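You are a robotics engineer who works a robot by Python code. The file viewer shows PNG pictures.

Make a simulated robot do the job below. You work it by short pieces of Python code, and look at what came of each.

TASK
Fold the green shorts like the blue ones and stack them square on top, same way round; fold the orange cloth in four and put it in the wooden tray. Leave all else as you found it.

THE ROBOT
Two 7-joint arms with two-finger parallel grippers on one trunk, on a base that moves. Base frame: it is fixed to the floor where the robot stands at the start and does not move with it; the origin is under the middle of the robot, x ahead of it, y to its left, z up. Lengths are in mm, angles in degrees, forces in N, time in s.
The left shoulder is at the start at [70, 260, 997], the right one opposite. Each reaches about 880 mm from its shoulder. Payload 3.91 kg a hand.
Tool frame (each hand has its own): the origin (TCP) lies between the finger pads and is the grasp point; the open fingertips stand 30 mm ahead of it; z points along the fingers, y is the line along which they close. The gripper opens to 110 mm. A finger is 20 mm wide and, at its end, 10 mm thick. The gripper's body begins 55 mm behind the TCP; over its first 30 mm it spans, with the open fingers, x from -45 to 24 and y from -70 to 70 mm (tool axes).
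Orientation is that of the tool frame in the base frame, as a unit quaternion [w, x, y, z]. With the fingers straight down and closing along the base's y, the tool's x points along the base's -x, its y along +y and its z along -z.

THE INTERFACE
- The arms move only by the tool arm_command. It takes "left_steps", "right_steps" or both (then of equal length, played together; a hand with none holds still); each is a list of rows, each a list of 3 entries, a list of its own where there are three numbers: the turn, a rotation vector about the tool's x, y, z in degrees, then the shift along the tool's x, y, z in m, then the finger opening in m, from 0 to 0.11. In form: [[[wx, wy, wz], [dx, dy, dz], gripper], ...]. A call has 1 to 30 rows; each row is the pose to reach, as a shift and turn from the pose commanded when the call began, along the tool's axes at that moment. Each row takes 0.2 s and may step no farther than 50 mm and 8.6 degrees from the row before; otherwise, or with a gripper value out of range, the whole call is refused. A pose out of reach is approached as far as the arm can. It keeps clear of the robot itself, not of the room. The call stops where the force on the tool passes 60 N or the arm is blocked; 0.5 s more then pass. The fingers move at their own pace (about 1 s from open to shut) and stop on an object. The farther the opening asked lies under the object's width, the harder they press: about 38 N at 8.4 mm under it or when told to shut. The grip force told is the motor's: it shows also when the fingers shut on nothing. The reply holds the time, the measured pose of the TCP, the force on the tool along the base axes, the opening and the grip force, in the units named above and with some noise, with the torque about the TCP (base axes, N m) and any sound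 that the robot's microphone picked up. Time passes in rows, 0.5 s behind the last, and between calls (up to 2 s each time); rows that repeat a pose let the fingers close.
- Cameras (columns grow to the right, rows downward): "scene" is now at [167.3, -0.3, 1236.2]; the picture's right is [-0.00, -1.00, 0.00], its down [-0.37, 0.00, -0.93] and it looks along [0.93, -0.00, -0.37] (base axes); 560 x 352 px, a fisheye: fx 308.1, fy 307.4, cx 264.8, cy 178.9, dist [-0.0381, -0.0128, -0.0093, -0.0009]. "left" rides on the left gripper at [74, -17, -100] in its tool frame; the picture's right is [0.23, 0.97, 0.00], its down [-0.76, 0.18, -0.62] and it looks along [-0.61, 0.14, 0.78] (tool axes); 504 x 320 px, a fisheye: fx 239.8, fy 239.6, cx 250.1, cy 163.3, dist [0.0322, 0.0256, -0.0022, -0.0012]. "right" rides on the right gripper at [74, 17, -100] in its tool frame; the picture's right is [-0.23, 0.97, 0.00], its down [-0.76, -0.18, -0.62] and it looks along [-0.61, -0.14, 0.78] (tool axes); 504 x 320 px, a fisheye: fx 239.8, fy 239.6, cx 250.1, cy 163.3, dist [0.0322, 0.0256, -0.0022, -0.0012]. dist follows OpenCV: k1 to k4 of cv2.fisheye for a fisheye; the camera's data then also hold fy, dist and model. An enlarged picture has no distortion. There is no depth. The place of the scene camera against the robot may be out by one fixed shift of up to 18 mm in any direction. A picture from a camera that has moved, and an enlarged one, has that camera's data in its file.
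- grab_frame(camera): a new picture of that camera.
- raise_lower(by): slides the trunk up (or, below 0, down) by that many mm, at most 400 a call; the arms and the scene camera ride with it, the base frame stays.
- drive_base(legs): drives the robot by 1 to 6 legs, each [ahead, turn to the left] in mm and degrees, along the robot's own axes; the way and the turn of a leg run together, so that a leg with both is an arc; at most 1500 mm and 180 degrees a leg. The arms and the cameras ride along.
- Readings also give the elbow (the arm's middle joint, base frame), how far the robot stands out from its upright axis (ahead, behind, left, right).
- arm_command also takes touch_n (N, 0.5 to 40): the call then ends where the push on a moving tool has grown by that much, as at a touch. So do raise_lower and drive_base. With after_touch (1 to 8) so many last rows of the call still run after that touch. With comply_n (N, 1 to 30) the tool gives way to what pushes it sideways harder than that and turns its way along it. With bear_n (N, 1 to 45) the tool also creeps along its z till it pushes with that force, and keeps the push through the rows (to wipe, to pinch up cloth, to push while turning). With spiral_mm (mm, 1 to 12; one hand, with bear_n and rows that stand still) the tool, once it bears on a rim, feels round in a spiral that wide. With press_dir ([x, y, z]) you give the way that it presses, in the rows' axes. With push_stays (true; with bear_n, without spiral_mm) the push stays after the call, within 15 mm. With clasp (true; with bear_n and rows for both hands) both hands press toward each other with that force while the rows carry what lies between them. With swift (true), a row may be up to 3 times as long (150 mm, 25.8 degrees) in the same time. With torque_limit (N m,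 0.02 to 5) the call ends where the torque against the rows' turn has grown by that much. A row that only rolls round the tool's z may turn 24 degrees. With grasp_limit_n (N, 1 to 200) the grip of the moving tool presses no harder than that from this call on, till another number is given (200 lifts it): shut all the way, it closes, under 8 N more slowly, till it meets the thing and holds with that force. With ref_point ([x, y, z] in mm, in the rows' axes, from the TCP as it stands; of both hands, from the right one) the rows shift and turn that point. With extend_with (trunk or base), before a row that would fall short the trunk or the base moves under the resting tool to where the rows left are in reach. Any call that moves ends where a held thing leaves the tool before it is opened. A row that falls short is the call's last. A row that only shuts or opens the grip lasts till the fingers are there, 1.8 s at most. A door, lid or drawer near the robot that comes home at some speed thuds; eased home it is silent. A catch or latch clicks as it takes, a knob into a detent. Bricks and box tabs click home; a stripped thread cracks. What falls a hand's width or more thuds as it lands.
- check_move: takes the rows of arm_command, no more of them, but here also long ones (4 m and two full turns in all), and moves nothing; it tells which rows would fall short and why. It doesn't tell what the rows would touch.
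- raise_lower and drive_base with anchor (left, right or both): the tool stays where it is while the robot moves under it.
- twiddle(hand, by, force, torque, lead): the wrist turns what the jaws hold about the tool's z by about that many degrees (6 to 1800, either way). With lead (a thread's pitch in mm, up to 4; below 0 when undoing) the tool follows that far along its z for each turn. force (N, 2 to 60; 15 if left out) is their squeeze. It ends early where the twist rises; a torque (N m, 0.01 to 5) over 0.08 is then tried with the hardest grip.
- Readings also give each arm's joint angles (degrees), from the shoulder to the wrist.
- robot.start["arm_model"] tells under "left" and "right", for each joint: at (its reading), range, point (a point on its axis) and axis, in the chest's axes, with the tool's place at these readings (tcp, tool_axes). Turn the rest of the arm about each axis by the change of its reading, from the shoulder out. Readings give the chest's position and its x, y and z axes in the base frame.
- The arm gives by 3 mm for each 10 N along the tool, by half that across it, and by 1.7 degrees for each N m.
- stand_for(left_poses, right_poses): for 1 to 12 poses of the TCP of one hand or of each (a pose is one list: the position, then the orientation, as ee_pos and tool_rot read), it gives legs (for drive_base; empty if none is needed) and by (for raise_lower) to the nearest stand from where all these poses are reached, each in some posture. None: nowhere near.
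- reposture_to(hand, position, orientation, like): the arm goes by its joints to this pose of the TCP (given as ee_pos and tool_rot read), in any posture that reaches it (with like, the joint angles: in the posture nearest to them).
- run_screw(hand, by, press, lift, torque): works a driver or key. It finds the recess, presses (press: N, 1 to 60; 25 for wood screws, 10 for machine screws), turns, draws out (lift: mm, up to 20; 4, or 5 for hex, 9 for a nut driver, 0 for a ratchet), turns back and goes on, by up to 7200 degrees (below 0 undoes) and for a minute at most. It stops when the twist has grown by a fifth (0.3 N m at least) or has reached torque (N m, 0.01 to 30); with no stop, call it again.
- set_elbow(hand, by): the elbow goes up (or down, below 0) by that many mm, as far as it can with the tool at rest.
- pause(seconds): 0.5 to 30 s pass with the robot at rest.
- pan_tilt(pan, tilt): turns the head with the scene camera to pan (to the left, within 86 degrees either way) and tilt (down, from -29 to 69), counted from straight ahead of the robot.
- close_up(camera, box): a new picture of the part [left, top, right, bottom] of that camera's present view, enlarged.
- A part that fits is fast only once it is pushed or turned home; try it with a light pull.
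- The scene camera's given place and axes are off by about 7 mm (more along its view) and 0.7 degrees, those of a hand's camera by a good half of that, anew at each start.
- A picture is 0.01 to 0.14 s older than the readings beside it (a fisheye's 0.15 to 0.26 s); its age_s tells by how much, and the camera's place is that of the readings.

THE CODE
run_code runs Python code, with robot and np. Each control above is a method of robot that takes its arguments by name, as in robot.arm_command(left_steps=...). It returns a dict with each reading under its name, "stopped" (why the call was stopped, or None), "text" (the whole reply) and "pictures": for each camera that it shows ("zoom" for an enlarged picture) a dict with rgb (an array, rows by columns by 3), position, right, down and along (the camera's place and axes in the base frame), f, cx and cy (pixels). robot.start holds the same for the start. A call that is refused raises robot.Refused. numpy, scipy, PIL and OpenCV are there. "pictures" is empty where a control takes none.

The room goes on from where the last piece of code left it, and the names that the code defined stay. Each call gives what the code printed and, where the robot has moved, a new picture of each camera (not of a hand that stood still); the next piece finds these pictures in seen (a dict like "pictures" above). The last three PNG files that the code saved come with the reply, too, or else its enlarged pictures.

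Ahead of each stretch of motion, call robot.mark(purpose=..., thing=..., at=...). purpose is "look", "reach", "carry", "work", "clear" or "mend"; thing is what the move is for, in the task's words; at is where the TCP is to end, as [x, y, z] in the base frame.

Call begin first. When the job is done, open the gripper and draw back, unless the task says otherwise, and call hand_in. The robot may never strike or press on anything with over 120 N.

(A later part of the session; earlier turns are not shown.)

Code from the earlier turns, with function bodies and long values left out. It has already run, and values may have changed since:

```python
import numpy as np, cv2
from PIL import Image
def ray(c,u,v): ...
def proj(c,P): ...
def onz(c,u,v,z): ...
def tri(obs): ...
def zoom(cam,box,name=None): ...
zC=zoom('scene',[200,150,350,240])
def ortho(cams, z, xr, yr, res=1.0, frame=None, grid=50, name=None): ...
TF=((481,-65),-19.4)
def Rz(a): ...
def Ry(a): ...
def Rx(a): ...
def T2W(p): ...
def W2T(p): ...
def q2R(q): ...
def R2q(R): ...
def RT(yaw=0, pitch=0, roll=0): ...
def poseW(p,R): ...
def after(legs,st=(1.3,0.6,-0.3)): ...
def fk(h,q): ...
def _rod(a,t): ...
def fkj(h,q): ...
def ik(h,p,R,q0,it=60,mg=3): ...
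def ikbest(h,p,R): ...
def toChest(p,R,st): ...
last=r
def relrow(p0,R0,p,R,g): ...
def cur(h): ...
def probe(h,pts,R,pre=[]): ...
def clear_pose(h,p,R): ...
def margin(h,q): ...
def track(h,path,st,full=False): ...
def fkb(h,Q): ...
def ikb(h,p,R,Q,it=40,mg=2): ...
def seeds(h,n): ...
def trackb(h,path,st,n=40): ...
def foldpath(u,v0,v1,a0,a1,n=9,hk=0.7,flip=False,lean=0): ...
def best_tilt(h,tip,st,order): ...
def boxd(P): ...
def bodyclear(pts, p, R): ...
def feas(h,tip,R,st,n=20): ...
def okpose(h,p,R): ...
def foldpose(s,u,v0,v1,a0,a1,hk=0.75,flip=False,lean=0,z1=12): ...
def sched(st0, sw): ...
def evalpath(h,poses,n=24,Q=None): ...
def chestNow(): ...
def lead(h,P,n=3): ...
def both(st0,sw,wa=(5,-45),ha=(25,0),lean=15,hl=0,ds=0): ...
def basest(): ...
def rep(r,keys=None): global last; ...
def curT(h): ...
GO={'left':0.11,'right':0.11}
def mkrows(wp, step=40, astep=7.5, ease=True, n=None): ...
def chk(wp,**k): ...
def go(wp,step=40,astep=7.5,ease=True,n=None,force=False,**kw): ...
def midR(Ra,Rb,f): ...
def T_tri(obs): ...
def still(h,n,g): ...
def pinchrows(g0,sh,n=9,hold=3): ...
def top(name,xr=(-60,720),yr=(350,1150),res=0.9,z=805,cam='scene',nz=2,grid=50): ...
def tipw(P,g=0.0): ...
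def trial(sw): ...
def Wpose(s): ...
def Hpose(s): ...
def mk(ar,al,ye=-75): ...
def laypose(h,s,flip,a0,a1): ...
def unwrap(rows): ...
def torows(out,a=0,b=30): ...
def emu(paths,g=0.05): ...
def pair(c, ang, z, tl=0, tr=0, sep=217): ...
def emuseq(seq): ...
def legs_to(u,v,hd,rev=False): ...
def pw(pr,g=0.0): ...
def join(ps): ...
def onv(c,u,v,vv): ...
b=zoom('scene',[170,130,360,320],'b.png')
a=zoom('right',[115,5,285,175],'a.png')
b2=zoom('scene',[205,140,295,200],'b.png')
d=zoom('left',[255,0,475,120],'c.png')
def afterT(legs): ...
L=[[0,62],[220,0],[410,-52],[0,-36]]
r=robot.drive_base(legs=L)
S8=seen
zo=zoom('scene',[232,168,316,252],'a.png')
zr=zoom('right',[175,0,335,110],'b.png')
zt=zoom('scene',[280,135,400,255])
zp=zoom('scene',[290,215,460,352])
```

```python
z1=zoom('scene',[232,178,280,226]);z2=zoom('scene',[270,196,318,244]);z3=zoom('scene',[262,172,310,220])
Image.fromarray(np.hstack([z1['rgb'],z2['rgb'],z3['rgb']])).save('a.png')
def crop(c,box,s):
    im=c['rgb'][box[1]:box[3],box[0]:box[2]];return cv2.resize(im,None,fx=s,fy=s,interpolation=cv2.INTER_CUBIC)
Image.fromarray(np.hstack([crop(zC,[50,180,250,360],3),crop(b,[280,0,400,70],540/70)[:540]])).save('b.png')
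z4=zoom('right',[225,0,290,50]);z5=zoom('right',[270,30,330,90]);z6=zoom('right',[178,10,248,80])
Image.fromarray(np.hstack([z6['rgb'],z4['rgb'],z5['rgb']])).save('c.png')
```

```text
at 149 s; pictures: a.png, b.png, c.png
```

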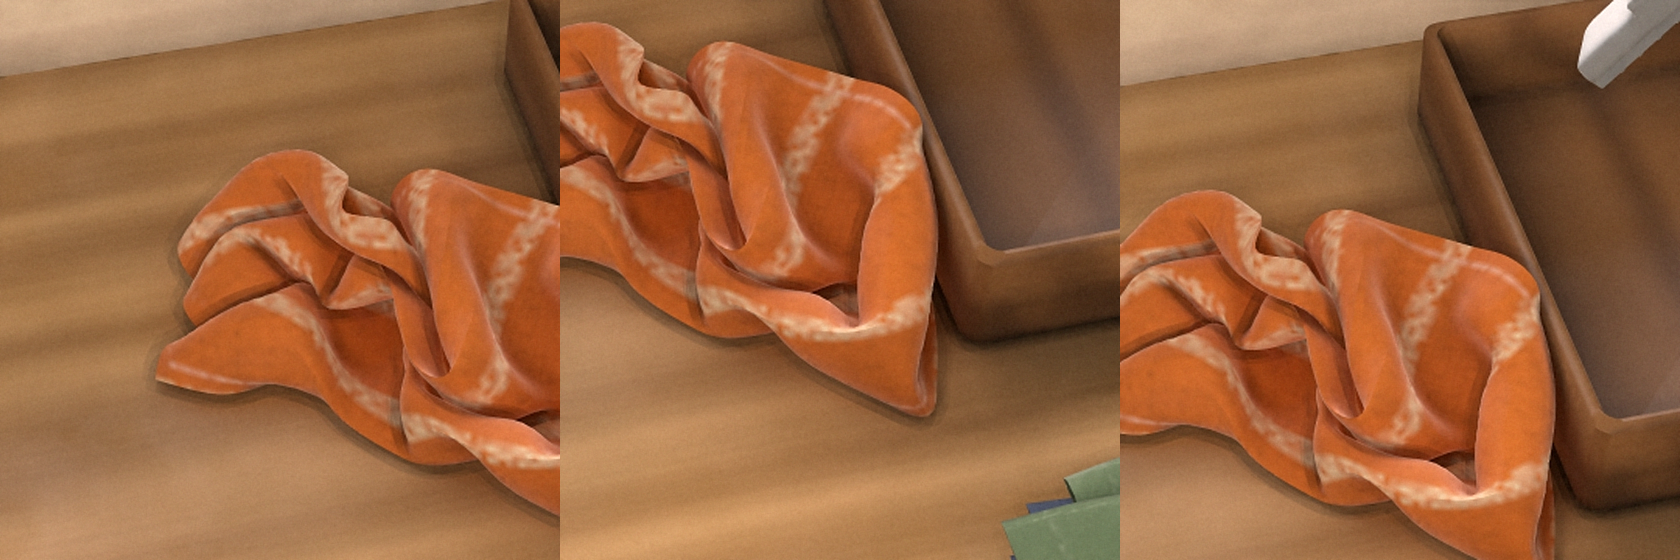

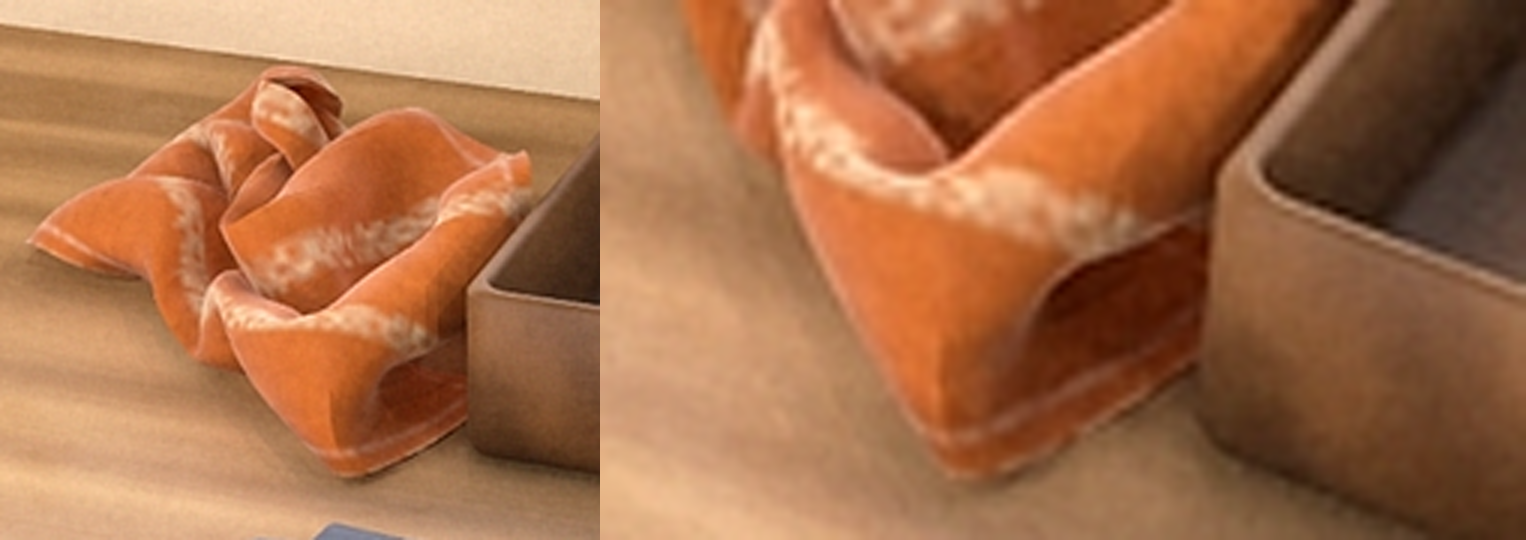

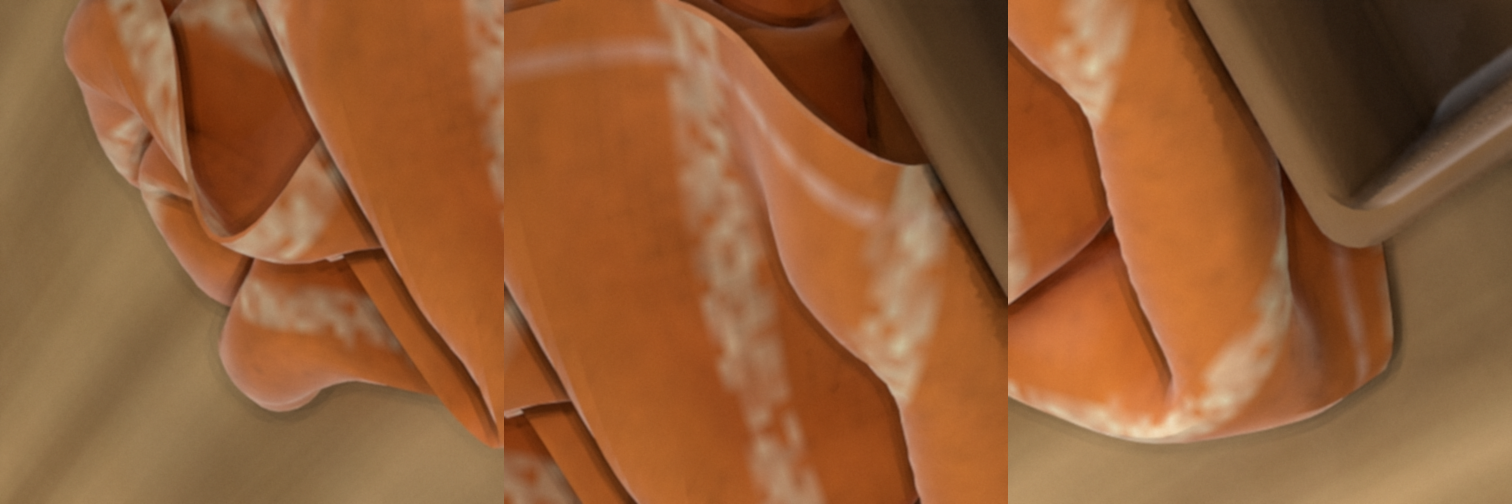

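```python
print('near tip',W2T(onz(zo,495,472,803)),W2T(onz(zr,433,325,803)))
print('left tip',W2T(onz(zo,43,318,805)),W2T(onz(zr,133,308,808)))
print('tray rim corner',T_tri([(zo,548,318),(zr,417,275)]))
Image.fromarray(zt['rgb']).save('a.png')
RLo=RT(-65,12);RRo=RT(115,10)
tl,Rl=curT('left');tr,Rr=curT('right')
wp={'left':[((430,560,960),midR(Rl,RLo,0.6),0.04),((497,405,875),RLo,0.036)],
    'right':[((405,245,950),midR(Rr,RRo,0.6),0.045),((403,258,890),RRo,0.042)]}
wq={'left':[((500,398,803),RLo,0.036)],'right':[((400,268,803),RRo,0.042)]}
print(chk({h:wp[h]+wq[h] for h in wp},step=30))
```

```text
near tip [401.5 261.1 803. ] [397.3 264.9 803. ]
left tip [508.1 413.8 805. ] [493.8 411.4 808. ]
tray rim corner (array([426.6, 237.9, 857.1]), array([0.4, 0.4]))
(24, 'every row is in reach')
at 149 s; pictures: scene, a.png
```

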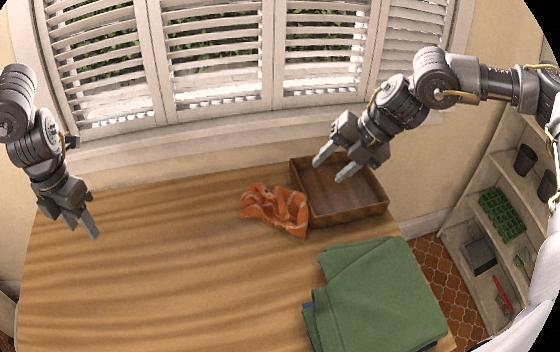

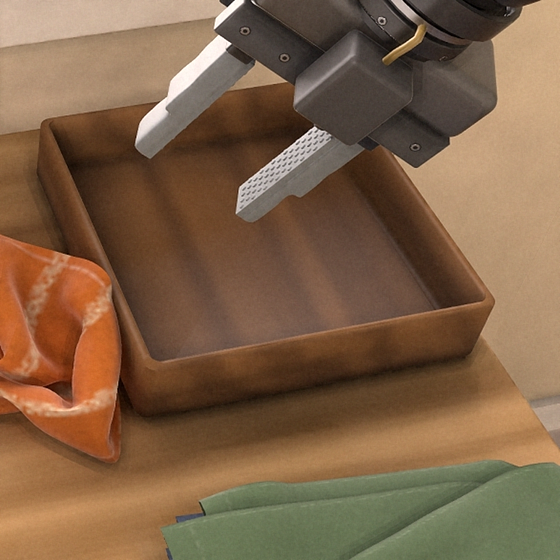

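```python
r=go(wp,step=32)
S9=seen
a=zoom('left',[130,0,390,230]);b=zoom('right',[110,0,370,230])
Image.fromarray(np.hstack([a['rgb'],b['rgb']])).save('a.png')
o1=ortho([seen['left'],a],804,(440,600),(320,460),0.3,frame=TF,grid=20)
o2=ortho([seen['right'],b],804,(340,500),(200,340),0.3,frame=TF,grid=20)
Image.fromarray(np.hstack([o1,o2])).save('b.png')
```

```text
t 154.3 stopped: None base [-131.   475.    -0.7 1235. ]
  left tip [496.7 404.9 874.5] z [0.09, -0.19, -0.98] F [0.4, 0.6, 0.1] open 36.3 grip 0.3 q [87, -12, -106, 44, -65, 10, 85]
  right tip [402.9 258.2 889.5] z [-0.08, 0.15, -0.99] F [-0.8, 0.1, -0.5] open 41.7 grip 0.1 q [102, 27, -125, 94, -54, 16, 42]
  >> left joints allow a turn about the tool's z of: [290.0, -120.0]
  >> right joints allow a turn about the tool's z of: [140.0, -220.0]
  >> stops so far: 1
at 154 s; pictures: scene, right, left, a.png, b.png
```

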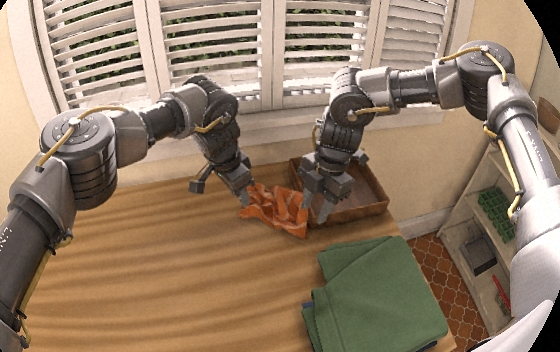

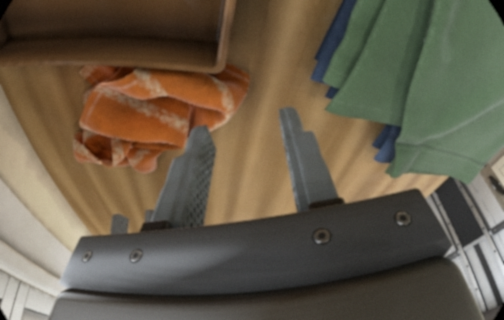

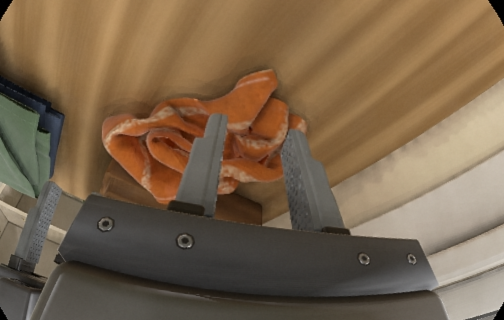

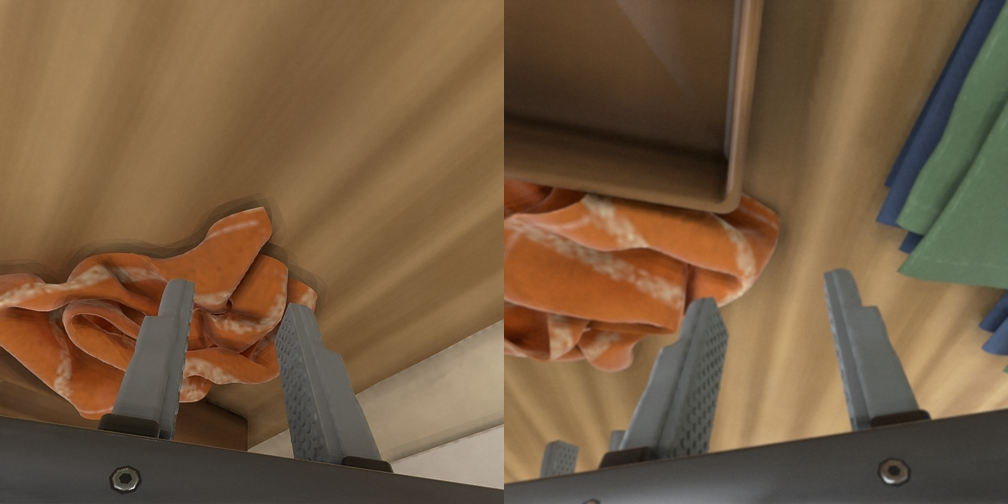

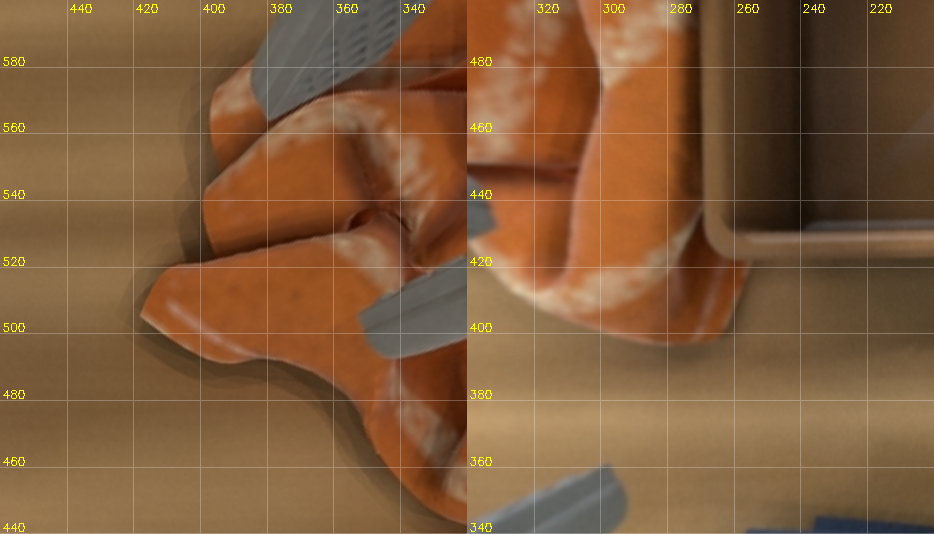

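```python
r=go({'left':[((505,405,850),RLo,0.038),((506,404,809),RLo,0.038)],'right':[((403,266,860),RRo,0.040),((403,268,809),RRo,0.040)]},step=18)
if r and not r['stopped']:
    r=robot.arm_command(left_steps=still('left',6,0.038),right_steps=still('right',6,0.040),bear_n=6);rep(r)
a=zoom('left',[160,50,360,220]);b=zoom('right',[150,50,350,220])
Image.fromarray(np.hstack([a['rgb'],b['rgb']])).save('a.png')
```

```text
t 156.9 stopped: None base [-131.   475.    -0.7 1235. ]
  left tip [505.6 404.2 809.3] z [0.08, -0.19, -0.98] F [0.3, 0.1, -0.1] open 38.2 grip 0.1 q [80, -19, -116, 25, -59, 19, 78]
  right tip [402.8 268.2 809.2] z [-0.07, 0.16, -0.98] F [-0.5, 0.6, -0.3] open 39.8 grip 0.1 q [92, 24, -126, 87, -49, 12, 38]
  >> left joints allow a turn about the tool's z of: [280.0, -100.0]
  >> right joints allow a turn about the tool's z of: [140.0, -220.0]
  >> stops so far: 1
t 158.3 stopped: None base [-131.   475.    -0.7 1235.2]
  left tip [506.2 403.3 801.9] z [0.09, -0.19, -0.98] F [-0.9, 3.2, 6.1] open 38.2 grip 0.1 q [78, -22, -122, 19, -57, 25, 79]
  right tip [402.4 269.7 804.4] z [-0.07, 0.16, -0.99] F [-0.5, -0.2, 5.1] open 39.8 grip 0.1 q [92, 24, -126, 87, -49, 11, 38]
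  >> left joints allow a turn about the tool's z of: [280.0, -90.0]
  >> right joints allow a turn about the tool's z of: [150.0, -220.0]
  >> stops so far: 1
at 158 s; pictures: scene, right, left, a.png
```

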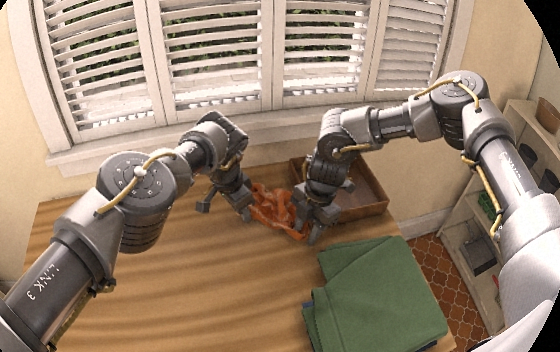

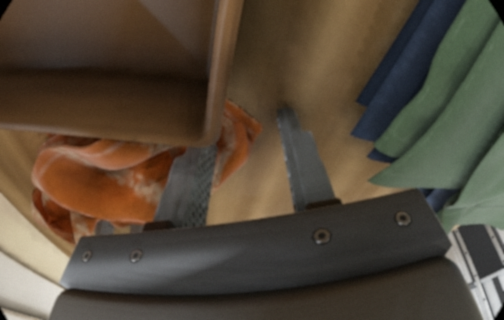

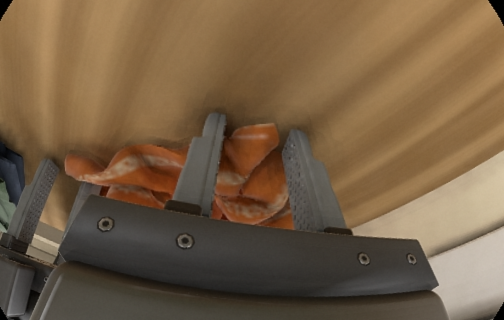

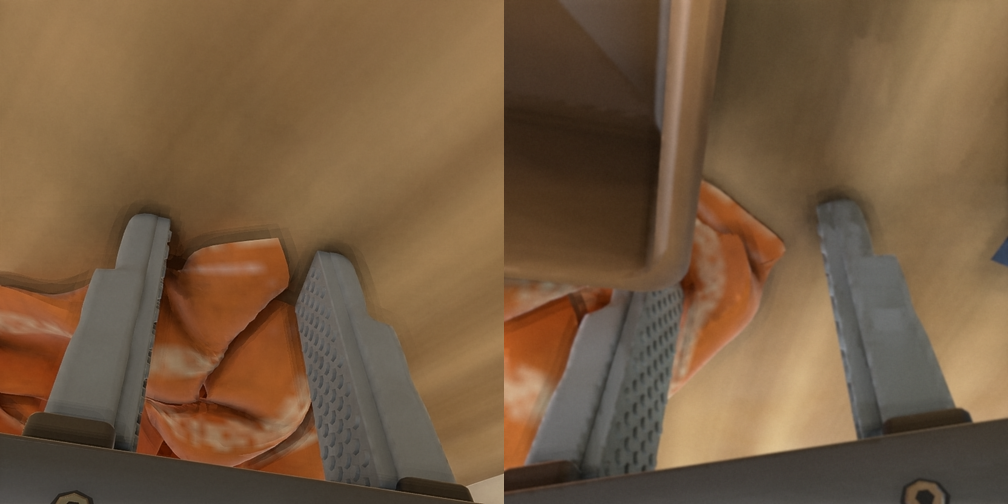

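```python
def pinch(hs,g0,n=6,bear=6):
    kw={h+'_steps':[[[0,0,0],[0,0,0],float(g0[h]*(1-k/n))] for k in range(1,n+1)]+still(h,1,0.0) for h in hs}
    r=robot.arm_command(**kw,bear_n=bear);rep(r)
    for h in hs:GO[h]=0.0
    return r
r=pinch(['left','right'],{'left':0.038,'right':0.040})
robot.mark(purpose='carry',thing='orange cloth',at=[float(x) for x in T2W([400,600,1150])])
r=go({'left':[((503,408,840),RLo,0),((490,435,890),RT(-68,14),0)],'right':[((402,275,842),RRo,0),((398,295,895),RT(112,12),0)]},step=15)
b=zoom('scene',[200,140,340,260],'b.png')
```

```text
t 165.7 stopped: None base [-131.   475.    -0.7 1235.1]
  left tip [506.9 402.7 801.9] z [0.09, -0.19, -0.98] F [-0.3, 0.7, 6.4] open 3.5 grip 11.3 q [78, -22, -120, 20, -57, 23, 78]
  right tip [402.7 270.3 804.5] z [-0.07, 0.16, -0.98] F [-1.0, -0.1, 6.2] open 2.3 grip 30.0 q [92, 24, -125, 87, -49, 11, 38]
  >> left joints allow a turn about the tool's z of: [280.0, -90.0]
  >> right joints allow a turn about the tool's z of: [150.0, -220.0]
  >> stops so far: 1
t 167.9 stopped: None base [-131.   475.    -0.7 1235.2]
  left tip [490.6 434.2 888. ] z [0.09, -0.22, -0.97] F [0.4, 0.2, -0.4] open 3.5 grip 11.0 q [90, -3, -105, 58, -63, 8, 87]
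  right tip [397.9 294.2 891.7] z [-0.08, 0.19, -0.98] F [-0.8, 0.2, -0.5] open 2.0 grip 29.4 q [100, 26, -120, 95, -55, 16, 47]
  >> left joints allow a turn about the tool's z of: [290.0, -100.0]
  >> right joints allow a turn about the tool's z of: [130.0, -230.0]
  >> stops so far: 1
at 168 s; pictures: scene, right, left, b.png
```

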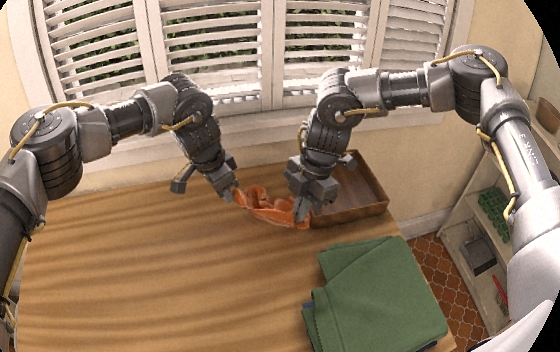

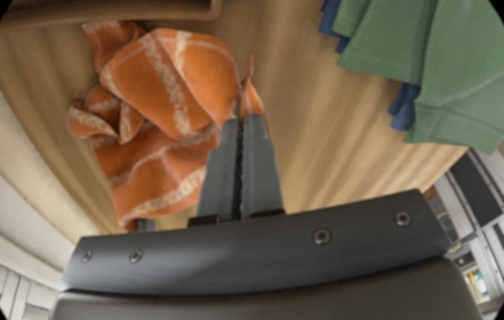

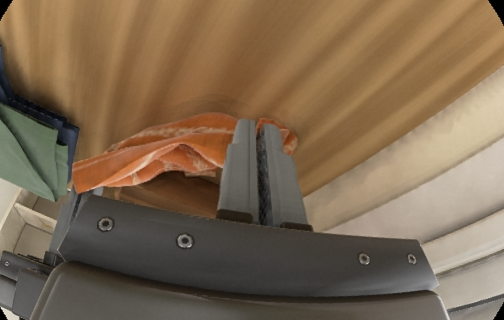

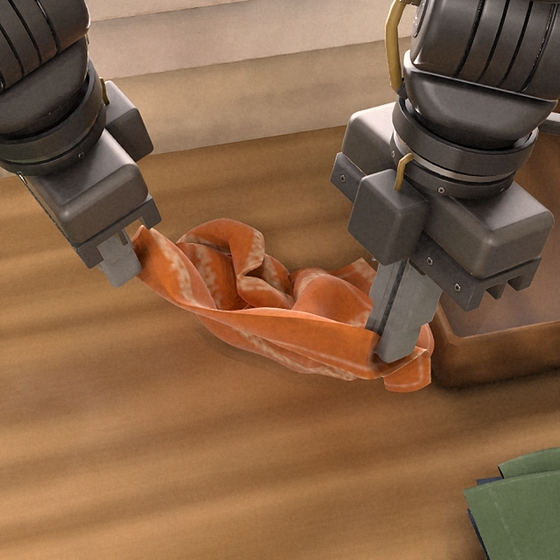

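```python
def hp(c,ang,z,sep,tl=14,tr=14,lean=0,yl=0,yr=0):
    # hands on a line through c; ang=0: left hand at +v. tl,tr: fingers lean toward each other; lean: fingers point ahead
    d=Rz(ang)@np.array([0,1.,0]);C=np.array([c[0],c[1],z],float)
    return {'left':(C+d*sep/2,Rz(ang)@Ry(-lean)@RT(-90+yl,tl)),'right':(C-d*sep/2,Rz(ang)@Ry(-lean)@RT(90+yr,tr))}
r=go(join([pw(hp((440,400),-25,980,170,yl=35,yr=35)),pw(hp((410,490),-12,1080,172,yl=15,yr=15)),pw(hp((380,540),0,1130,174))]),step=25)
b=zoom('scene',[120,60,330,270],'b.png')
```

```text
t 171.9 stopped: None base [-131.   475.    -0.7 1235.9]
  left tip [ 381.   628.1 1130.3] z [-0.0, -0.25, -0.97] F [0.3, 0.3, 0.0] open 3.5 grip 11.1 q [123, 31, -106, 104, -69, 31, 80]
  right tip [ 381.3  453.8 1130.2] z [0.0, 0.24, -0.97] F [-0.5, 0.2, -0.8] open 2.0 grip 29.8 q [120, 12, -101, 94, -68, 30, 88]
  >> left joints allow a turn about the tool's z of: [260.0, -90.0]
  >> right joints allow a turn about the tool's z of: [80.0, -280.0]
  >> stops so far: 1
at 173 s; pictures: scene, right, left, b.png
```

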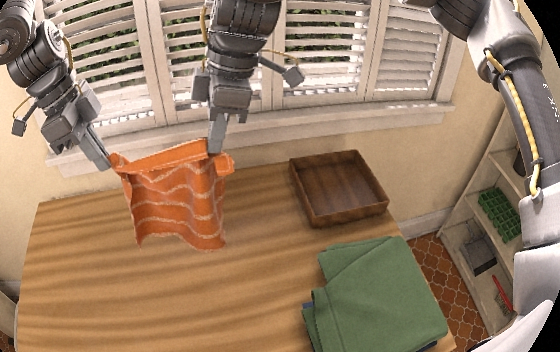

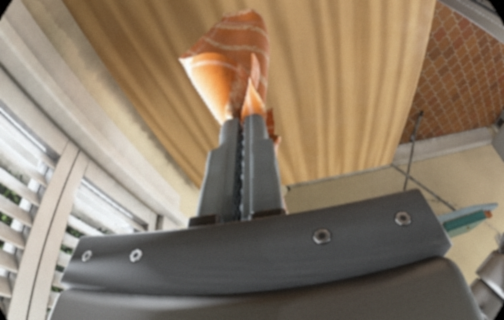

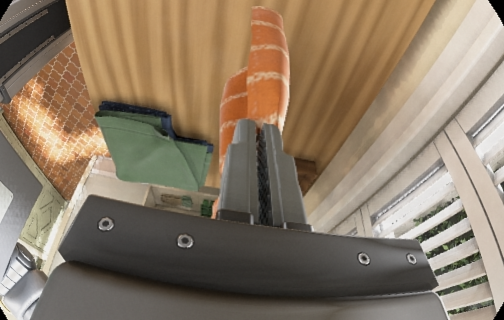

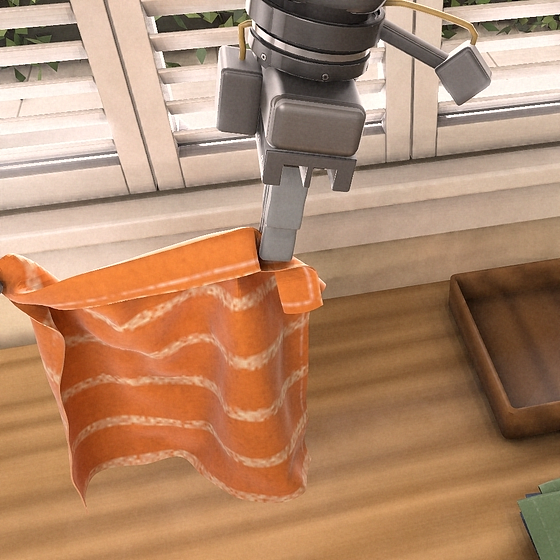

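```python
def front(cams,uu,vr,zr,res=0.5,name=None,grid=50):
    zs=np.arange(zr[1],zr[0],-res);vs=np.arange(vr[1],vr[0],-res);Z,V=np.meshgrid(zs,vs,indexing='ij')
    P=np.stack([np.full_like(Z,uu),V,Z],-1)@Rz(TF[1]).T+np.array([TF[0][0],TF[0][1],0])
    out=np.zeros(Z.shape+(3,),np.uint8)
    for c in cams:
        uv=proj(c,P).astype(np.float32);h,w=c['rgb'].shape[:2]
        m=(uv[...,0]>=0)&(uv[...,0]<w-1)&(uv[...,1]>=0)&(uv[...,1]<h-1)
        im=cv2.remap(np.ascontiguousarray(c['rgb']),uv[...,0],uv[...,1],cv2.INTER_LINEAR);out[m]=im[m]
    for z in np.arange(np.ceil(zr[0]/grid)*grid,zr[1],grid):
        q=int((zr[1]-z)/res);cv2.line(out,(0,q),(20,q),(255,255,0),1);cv2.putText(out,str(int(z)),(2,q-2),0,0.4,(255,255,0),1)
    for v in np.arange(np.ceil(vr[0]/grid)*grid,vr[1],grid):
        q=int((vr[1]-v)/res);cv2.line(out,(q,0),(q,20),(255,255,0),1);cv2.putText(out,str(int(v)),(q+2,12),0,0.4,(255,255,0),1)
    if name:Image.fromarray(out).save(name)
    return out
z1=zoom('scene',[95,125,245,262]);z2=zoom('scene',[95,135,165,205]);z3=zoom('scene',[180,125,250,195])
o=front([seen['scene'],z1,z2,z3],388,(370,700),(780,1190),0.5,'a.png')
Image.fromarray(np.hstack([z2['rgb'],z3['rgb']])).save('b.png')
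a=zoom('left',[190,0,330,140]);b=zoom('right',[165,0,305,140])
Image.fromarray(np.hstack([a['rgb'],b['rgb']])).save('c.png')
```

```text
at 175 s; pictures: a.png, b.png, c.png
```

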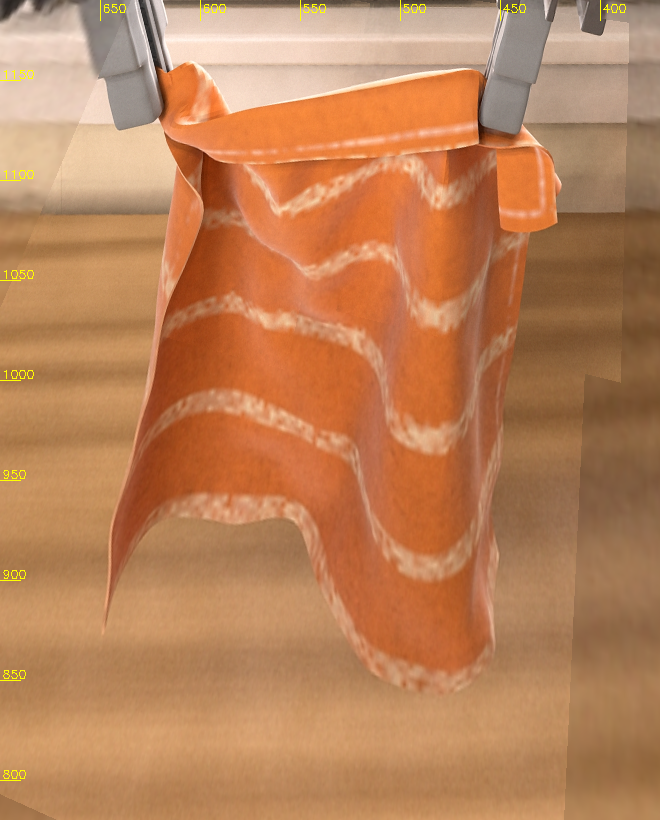

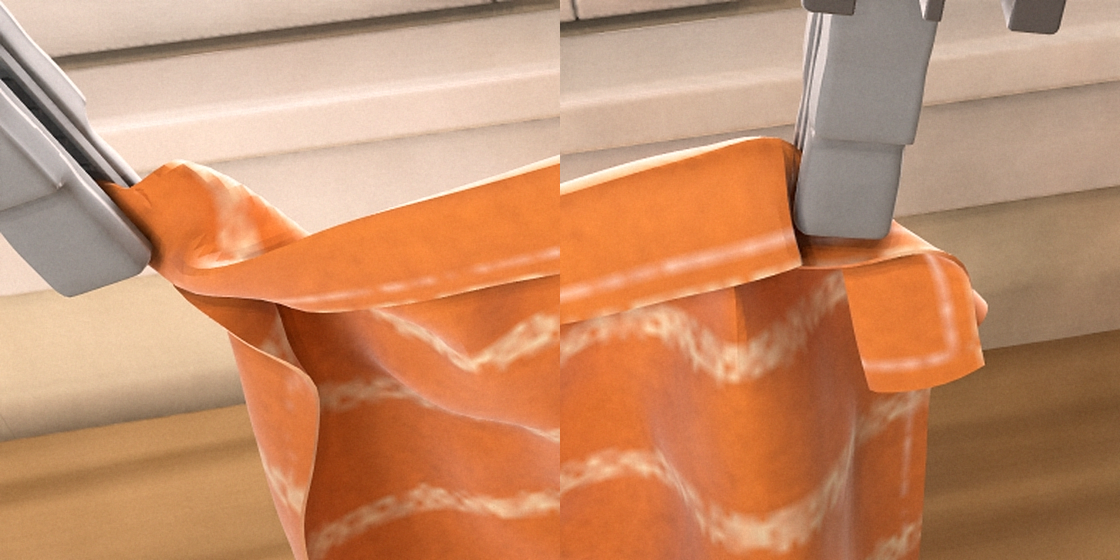

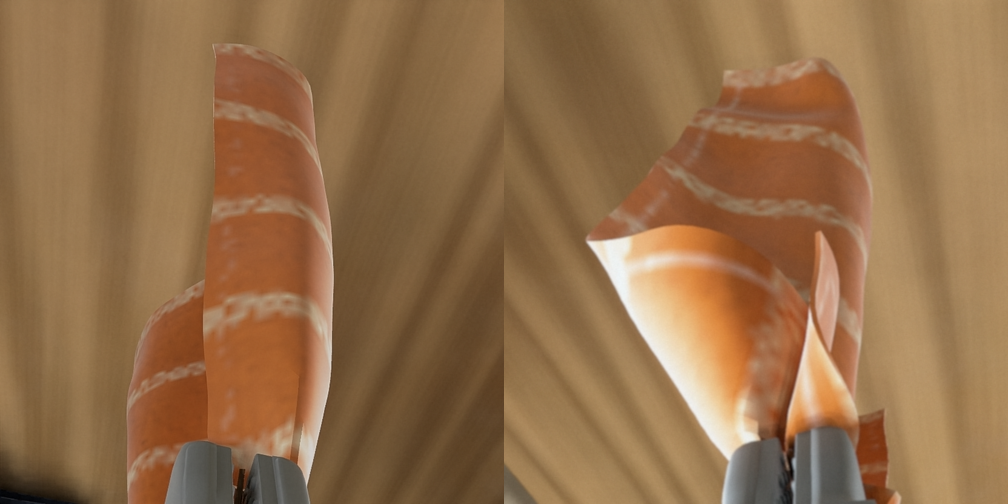

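```python
robot.mark(purpose='work',thing='orange cloth',at=[float(x) for x in T2W([530,690,850])])
r=go(join([pw(hp((380,555),0,1130,204))]),n=6,ease=False,touch_n=2.0)
b=zoom('scene',[80,110,250,280],'b.png')
sep=np.linalg.norm(curT('left')[0]-curT('right')[0]);print(sep)
```

```text
t 176.7 stopped: stopped in row 5 (left hand): the force on the tool changed by as much as was asked; the commanded pose now lies on the row's line, as far along as the tool got base [-130.9  475.1   -0.7 1235.9]
  left tip [ 380.7  641.8 1129.3] z [-0.0, -0.25, -0.97] F [0.0, -0.5, -0.1] open 3.5 grip 11.2 q [123, 32, -106, 105, -70, 31, 77]
  right tip [ 381.2  453.7 1129.4] z [0.0, 0.25, -0.97] F [-0.1, 0.5, 0.0] open 2.0 grip 29.5 q [119, 12, -101, 94, -68, 30, 88]
  >> left joints allow a turn about the tool's z of: [260.0, -90.0]
  >> right joints allow a turn about the tool's z of: [80.0, -280.0]
  >> stops so far: 1
  >> stopped in row 5 (left hand): the force on the tool changed by as much as was asked; the commanded pose now lies on the row's line, as far along as the tool got
188.07227524344816
at 178 s; pictures: scene, left, b.png
```

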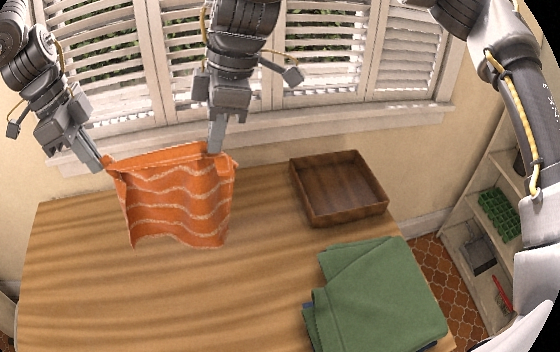

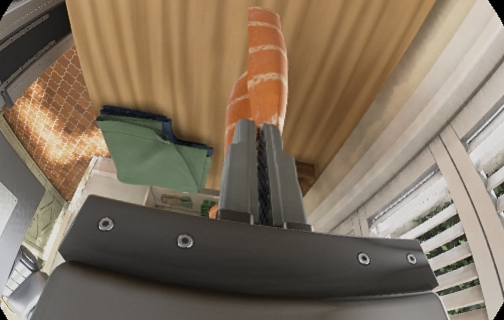

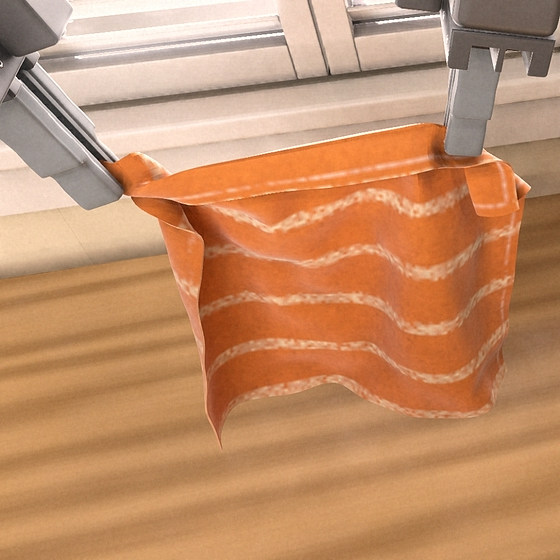

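```python
sp=187
P=[pw(hp((270,575),0,1115,sp)),pw(hp((195,590),0,1085,sp))]
Q=[pw(hp((215,590),0,1045,sp)),pw(hp((290,590),0,985,sp)),pw(hp((410,590),0,890,sp)),pw(hp((480,590),0,835,sp)),pw(hp((520,590),0,815,sp))]
print(chk(join(P+Q),step=30))
r=go(join(P),step=28)
if r and not r['stopped']: r=go(join(Q),step=28)
o=top('a.png',xr=(150,650),yr=(350,850),res=0.6,nz=2,z=803)
```

```text
(23, 'left hand would fall short: row 7, 8, 9 (row 7: joint 4 at its end (1 is at the shoulder); short by 19.0 mm and 0.0 degrees; another posture of the arm reaches the last pose; with extend_with the robot looks for a place from which the rows are in reach)')
NOT RUN 10 left hand would fall short: row 9, 10 (row 9: joint 4 at its end (1 is at the shoulder); short by 16.0 mm and 0.0 degrees; the last pose is in reach with the trunk moved by -100.0 mm; with extend_with the robot looks for a place from which the rows are in reach)
at 179 s; pictures: scene, a.png
```

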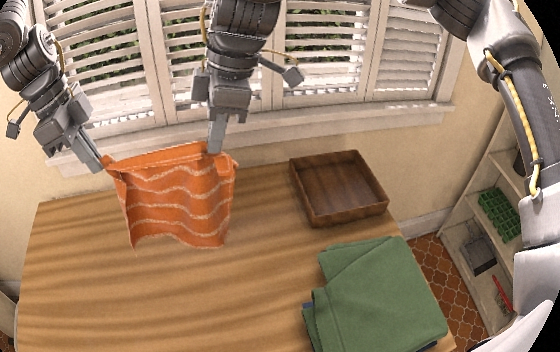

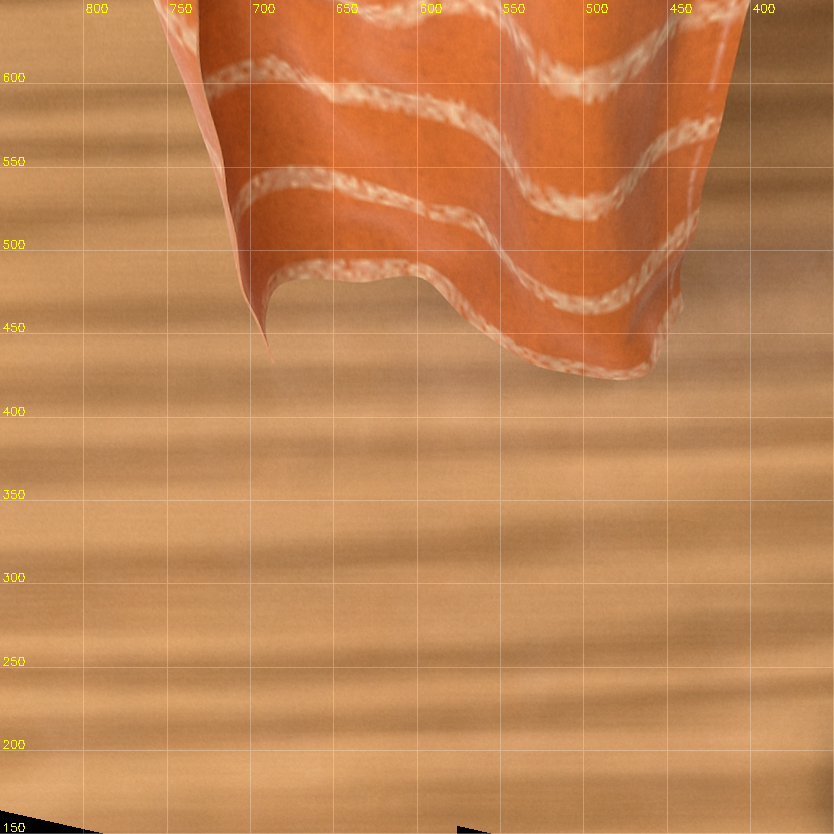

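```python
P=[pw(hp((290,565),0,1115,sp,lean=-4)),pw(hp((225,575),0,1082,sp,lean=-8))]
Q=[pw(hp((245,575),0,1042,sp,lean=-10)),pw(hp((315,575),0,982,sp,lean=-10)),pw(hp((425,575),0,890,sp,lean=-5)),pw(hp((495,575),0,835,sp)),pw(hp((535,575),0,815,sp,lean=4))]
N,t=chk(join(P+Q),step=30);print(t)
if 'every row' in t:
    r=go(join(P),step=28)
    if r and not r['stopped']: r=go(join(Q),step=28)
    o=top('a.png',xr=(150,650),yr=(350,850),res=0.6,nz=2,z=803)
```

```text
every row is in reach
t 180.8 stopped: None base [-130.9  475.1   -0.7 1235.3]
  left tip [ 225.2  668.9 1082.5] z [-0.13, -0.23, -0.96] F [-0.2, -0.7, 0.2] open 3.5 grip 11.5 q [121, 45, -100, 138, -66, 29, 102]
  right tip [ 224.5  480.3 1082.4] z [-0.13, 0.24, -0.96] F [0.2, 0.4, 0.0] open 2.0 grip 29.4 q [114, 11, -90, 122, -64, 23, 119]
  >> left joints allow a turn about the tool's z of: [270.0, -70.0]
  >> right joints allow a turn about the tool's z of: [50.0, -290.0]
  >> stops so far: 1
t 185.3 stopped: None base [-131.   475.    -0.7 1236.8]
  left tip [533.9 666.5 813.4] z [0.06, -0.25, -0.97] F [-0.2, -0.3, 0.3] open 3.5 grip 11.2 q [86, 18, -120, 57, -48, 21, 47]
  right tip [534.7 482.6 814.8] z [0.07, 0.24, -0.97] F [0.1, 0.2, 0.1] open 2.0 grip 30.1 q [83, -12, -128, 32, -47, 31, 59]
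  >> left joints allow a turn about the tool's z of: [240.0, -170.0]
  >> right joints allow a turn about the tool's z of: [130.0, -250.0]
  >> stops so far: 1
at 185 s; pictures: scene, right, left, a.png
```

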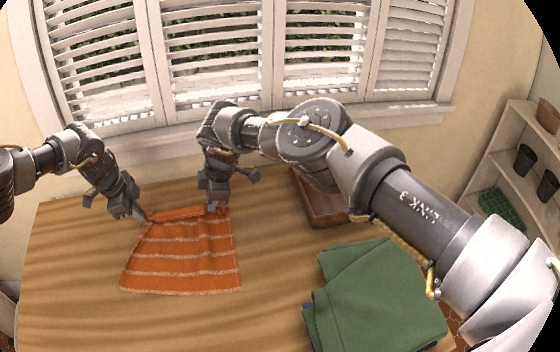

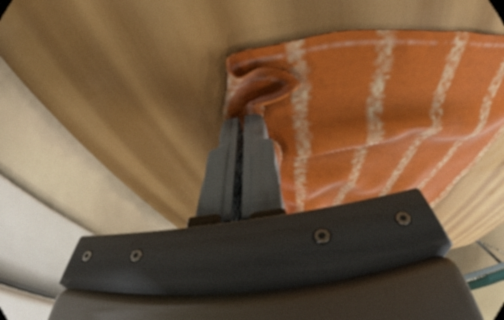

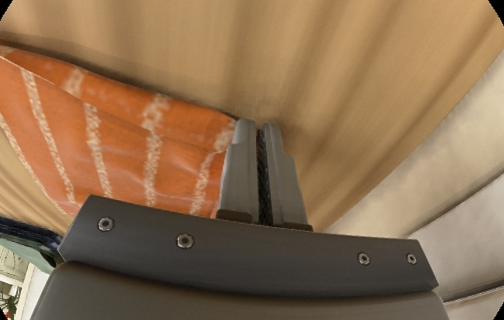

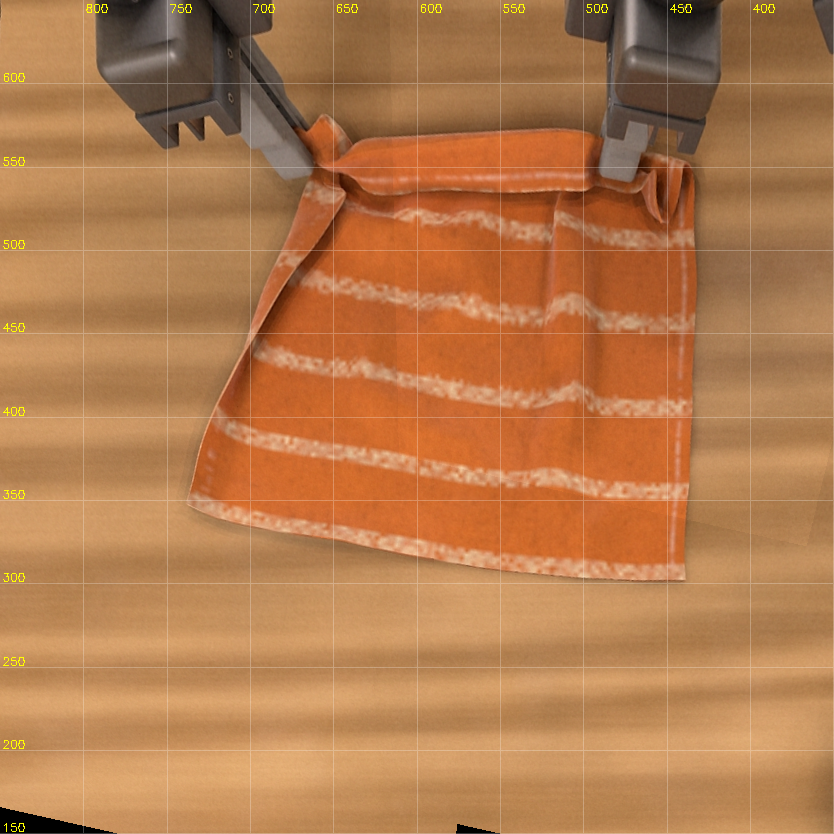

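```python
robot.mark(purpose='clear',thing='orange cloth',at=[float(x) for x in T2W([530,680,900])])
p0=hp((535,575),0,815,sp,lean=4)
r=go({h:[(p0[h][0],p0[h][1],0.03)] for h in p0},n=2,ease=False)
robot.mark(purpose='reach',thing='orange cloth',at=[float(x) for x in T2W([345,705,832])])
wp={'left':[((535,675,850),p0['left'][1],0.03),((450,700,890),RT(225,6),0.03),((345,704,855),RT(168),0.03)],
    'right':[((535,474,850),p0['right'][1],0.03),((430,466,890),RT(135,6),0.03),((305,464,855),RT(178),0.03)]}
if r and not r['stopped']: r=go(wp,step=28)
o=top('a.png',xr=(200,650),yr=(350,850),res=0.6,nz=2,z=802)
```

```text
t 186.2 stopped: None base [-130.9  475.1   -0.7 1236.7]
  left tip [535.8 668.3 815. ] z [0.07, -0.24, -0.97] F [0.0, 0.0, -0.2] open 29.6 grip 0.1 q [87, 18, -120, 57, -49, 21, 47]
  right tip [535.  482.1 815.1] z [0.07, 0.24, -0.97] F [0.1, 0.1, 0.0] open 30.0 grip 0.2 q [83, -12, -128, 32, -47, 31, 59]
  >> left joints allow a turn about the tool's z of: [240.0, -160.0]
  >> right joints allow a turn about the tool's z of: [130.0, -250.0]
  >> stops so far: 1
t 190.1 stopped: None base [-130.9  475.1   -0.7 1237.3]
  left tip [344.  704.  854.6] z [0.01, -0.0, -1.0] F [-0.1, 0.1, -0.1] open 29.6 grip 0.0 q [99, 30, -125, 111, -59, -3, -24]
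  right tip [304.3 463.5 854.1] z [0.0, -0.0, -1.0] F [-0.1, 0.4, 0.0] open 30.0 grip 0.1 q [102, -7, -127, 102, -50, 5, 17]
  >> left joints allow a turn about the tool's z of: [150.0, -200.0]
  >> right joints allow a turn about the tool's z of: [160.0, -200.0]
  >> stops so far: 1
at 190 s; pictures: scene, right, left, a.png
```

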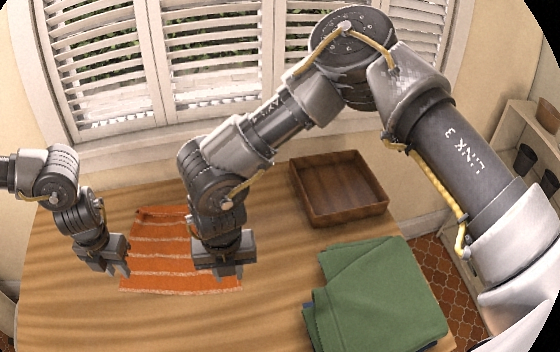

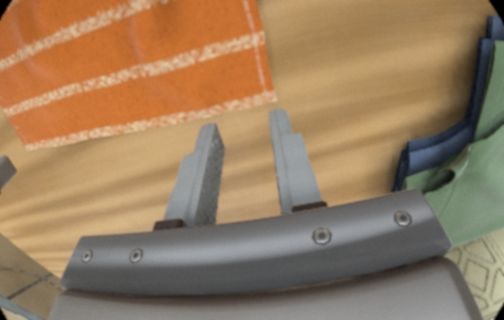

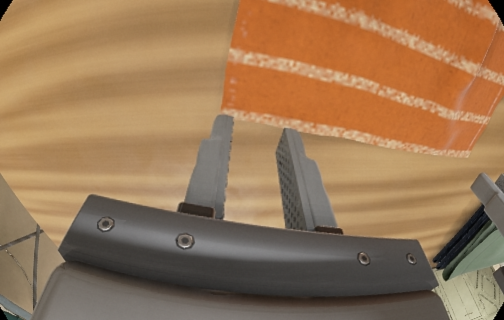

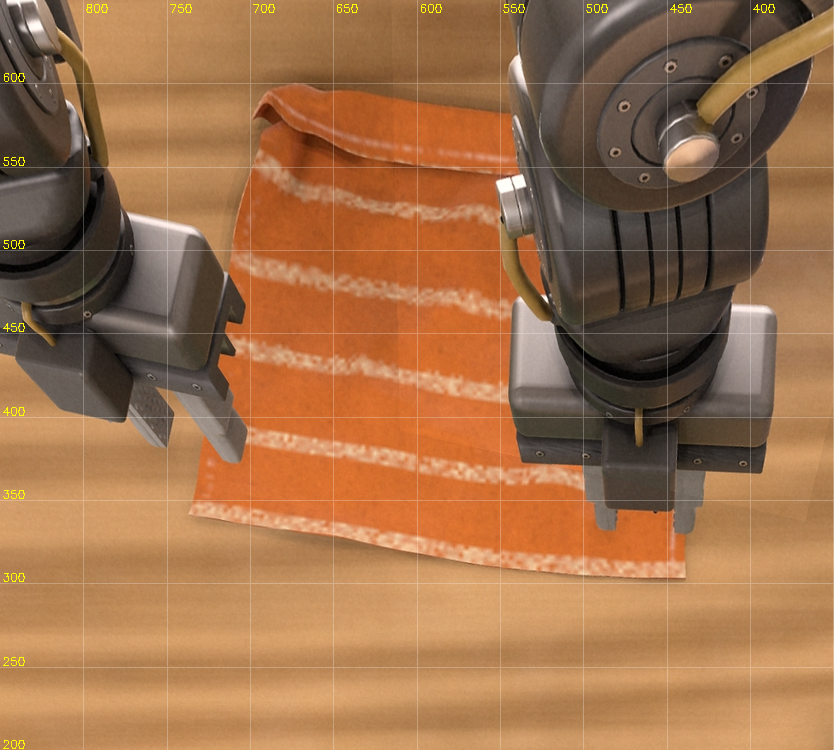

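```python
ZT=800.
a=zoom('left',[190,70,310,190]);b=zoom('right',[190,50,310,170])
o1=ortho([seen['left'],a],801,(280,400),(650,780),0.25,frame=TF,grid=20)
o2=ortho([seen['right'],b],801,(250,370),(400,530),0.25,frame=TF,grid=20)
Image.fromarray(np.hstack([o1,o2])).save('b.png')
```

```text
at 190 s; pictures: b.png
```

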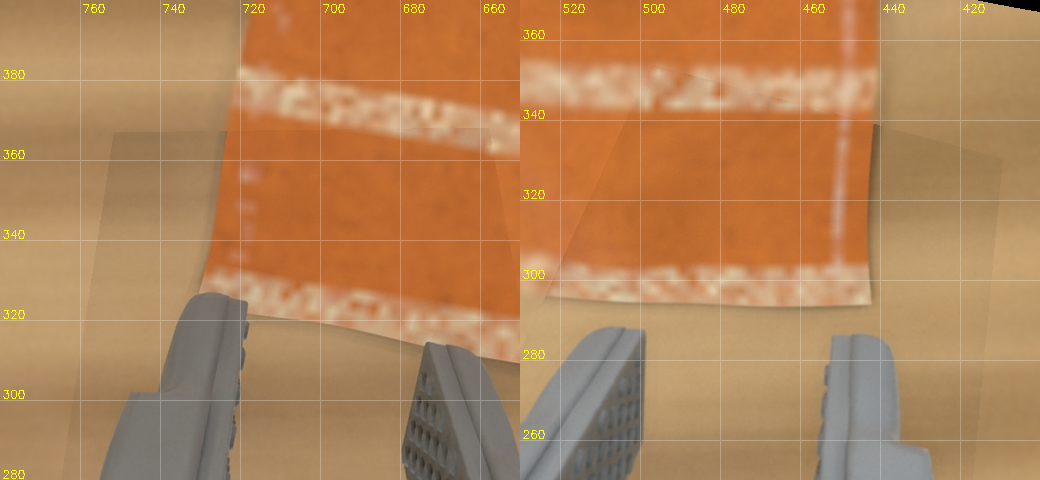

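```python
r=go({'left':[((335,701.5,807),RT(170),0.032)],'right':[((306.5,470,807),RT(179),0.032)]},step=18)
if r and not r['stopped']:
    r=robot.arm_command(left_steps=still('left',7,0.032),right_steps=still('right',7,0.032),bear_n=7);rep(r)
    if min(r['left_contact_force'][2],r['right_contact_force'][2])>4.5:
        r=robot.arm_command(left_steps=pinchrows(0.032,12,8,3),right_steps=pinchrows(0.032,-12,8,3),bear_n=7);rep(r)
        GO['left']=GO['right']=0.0
a=zoom('left',[180,50,340,190]);b=zoom('right',[165,50,325,190])
Image.fromarray(np.hstack([a['rgb'],b['rgb']])).save('a.png')
```

```text
t 191.9 stopped: None base [-131.   475.    -0.7 1237. ]
  left tip [335.4 702.1 806.6] z [-0.01, -0.0, -1.0] F [-0.4, 0.0, 0.2] open 31.6 grip 0.0 q [93, 28, -126, 108, -56, -7, -23]
  right tip [307.1 469.8 807.5] z [-0.0, -0.0, -1.0] F [-0.3, 0.4, -0.3] open 32.0 grip 0.1 q [94, -8, -127, 95, -52, 1, 12]
  >> left joints allow a turn about the tool's z of: [150.0, -200.0]
  >> right joints allow a turn about the tool's z of: [170.0, -190.0]
  >> stops so far: 1
t 193.4 stopped: None base [-130.9  475.1   -0.7 1237. ]
  left tip [335.3 702.1 801.4] z [-0.0, -0.0, -1.0] F [0.4, 0.3, 7.6] open 31.6 grip 0.0 q [92, 28, -126, 107, -56, -8, -24]
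  right tip [307.3 470.1 801.9] z [0.0, -0.0, -1.0] F [-0.2, -0.8, 7.9] open 32.0 grip 0.0 q [94, -8, -128, 95, -52, 1, 12]
  >> left joints allow a turn about the tool's z of: [150.0, -200.0]
  >> right joints allow a turn about the tool's z of: [170.0, -190.0]
  >> stops so far: 1
t 195.8 stopped: None base [-131.   475.    -0.7 1237. ]
  left tip [332.5 690.8 801.3] z [-0.0, 0.0, -1.0] F [-0.7, 1.2, 8.2] open 2.7 grip 5.9 q [92, 27, -125, 107, -56, -8, -22]
  right tip [306.7 481.  801.9] z [0.01, -0.0, -1.0] F [-0.6, -0.9, 7.5] open 2.7 grip 6.5 q [93, -9, -127, 93, -52, 1, 12]
  >> left joints allow a turn about the tool's z of: [150.0, -200.0]
  >> right joints allow a turn about the tool's z of: [170.0, -190.0]
  >> stops so far: 1
at 196 s; pictures: scene, right, left, a.png
```

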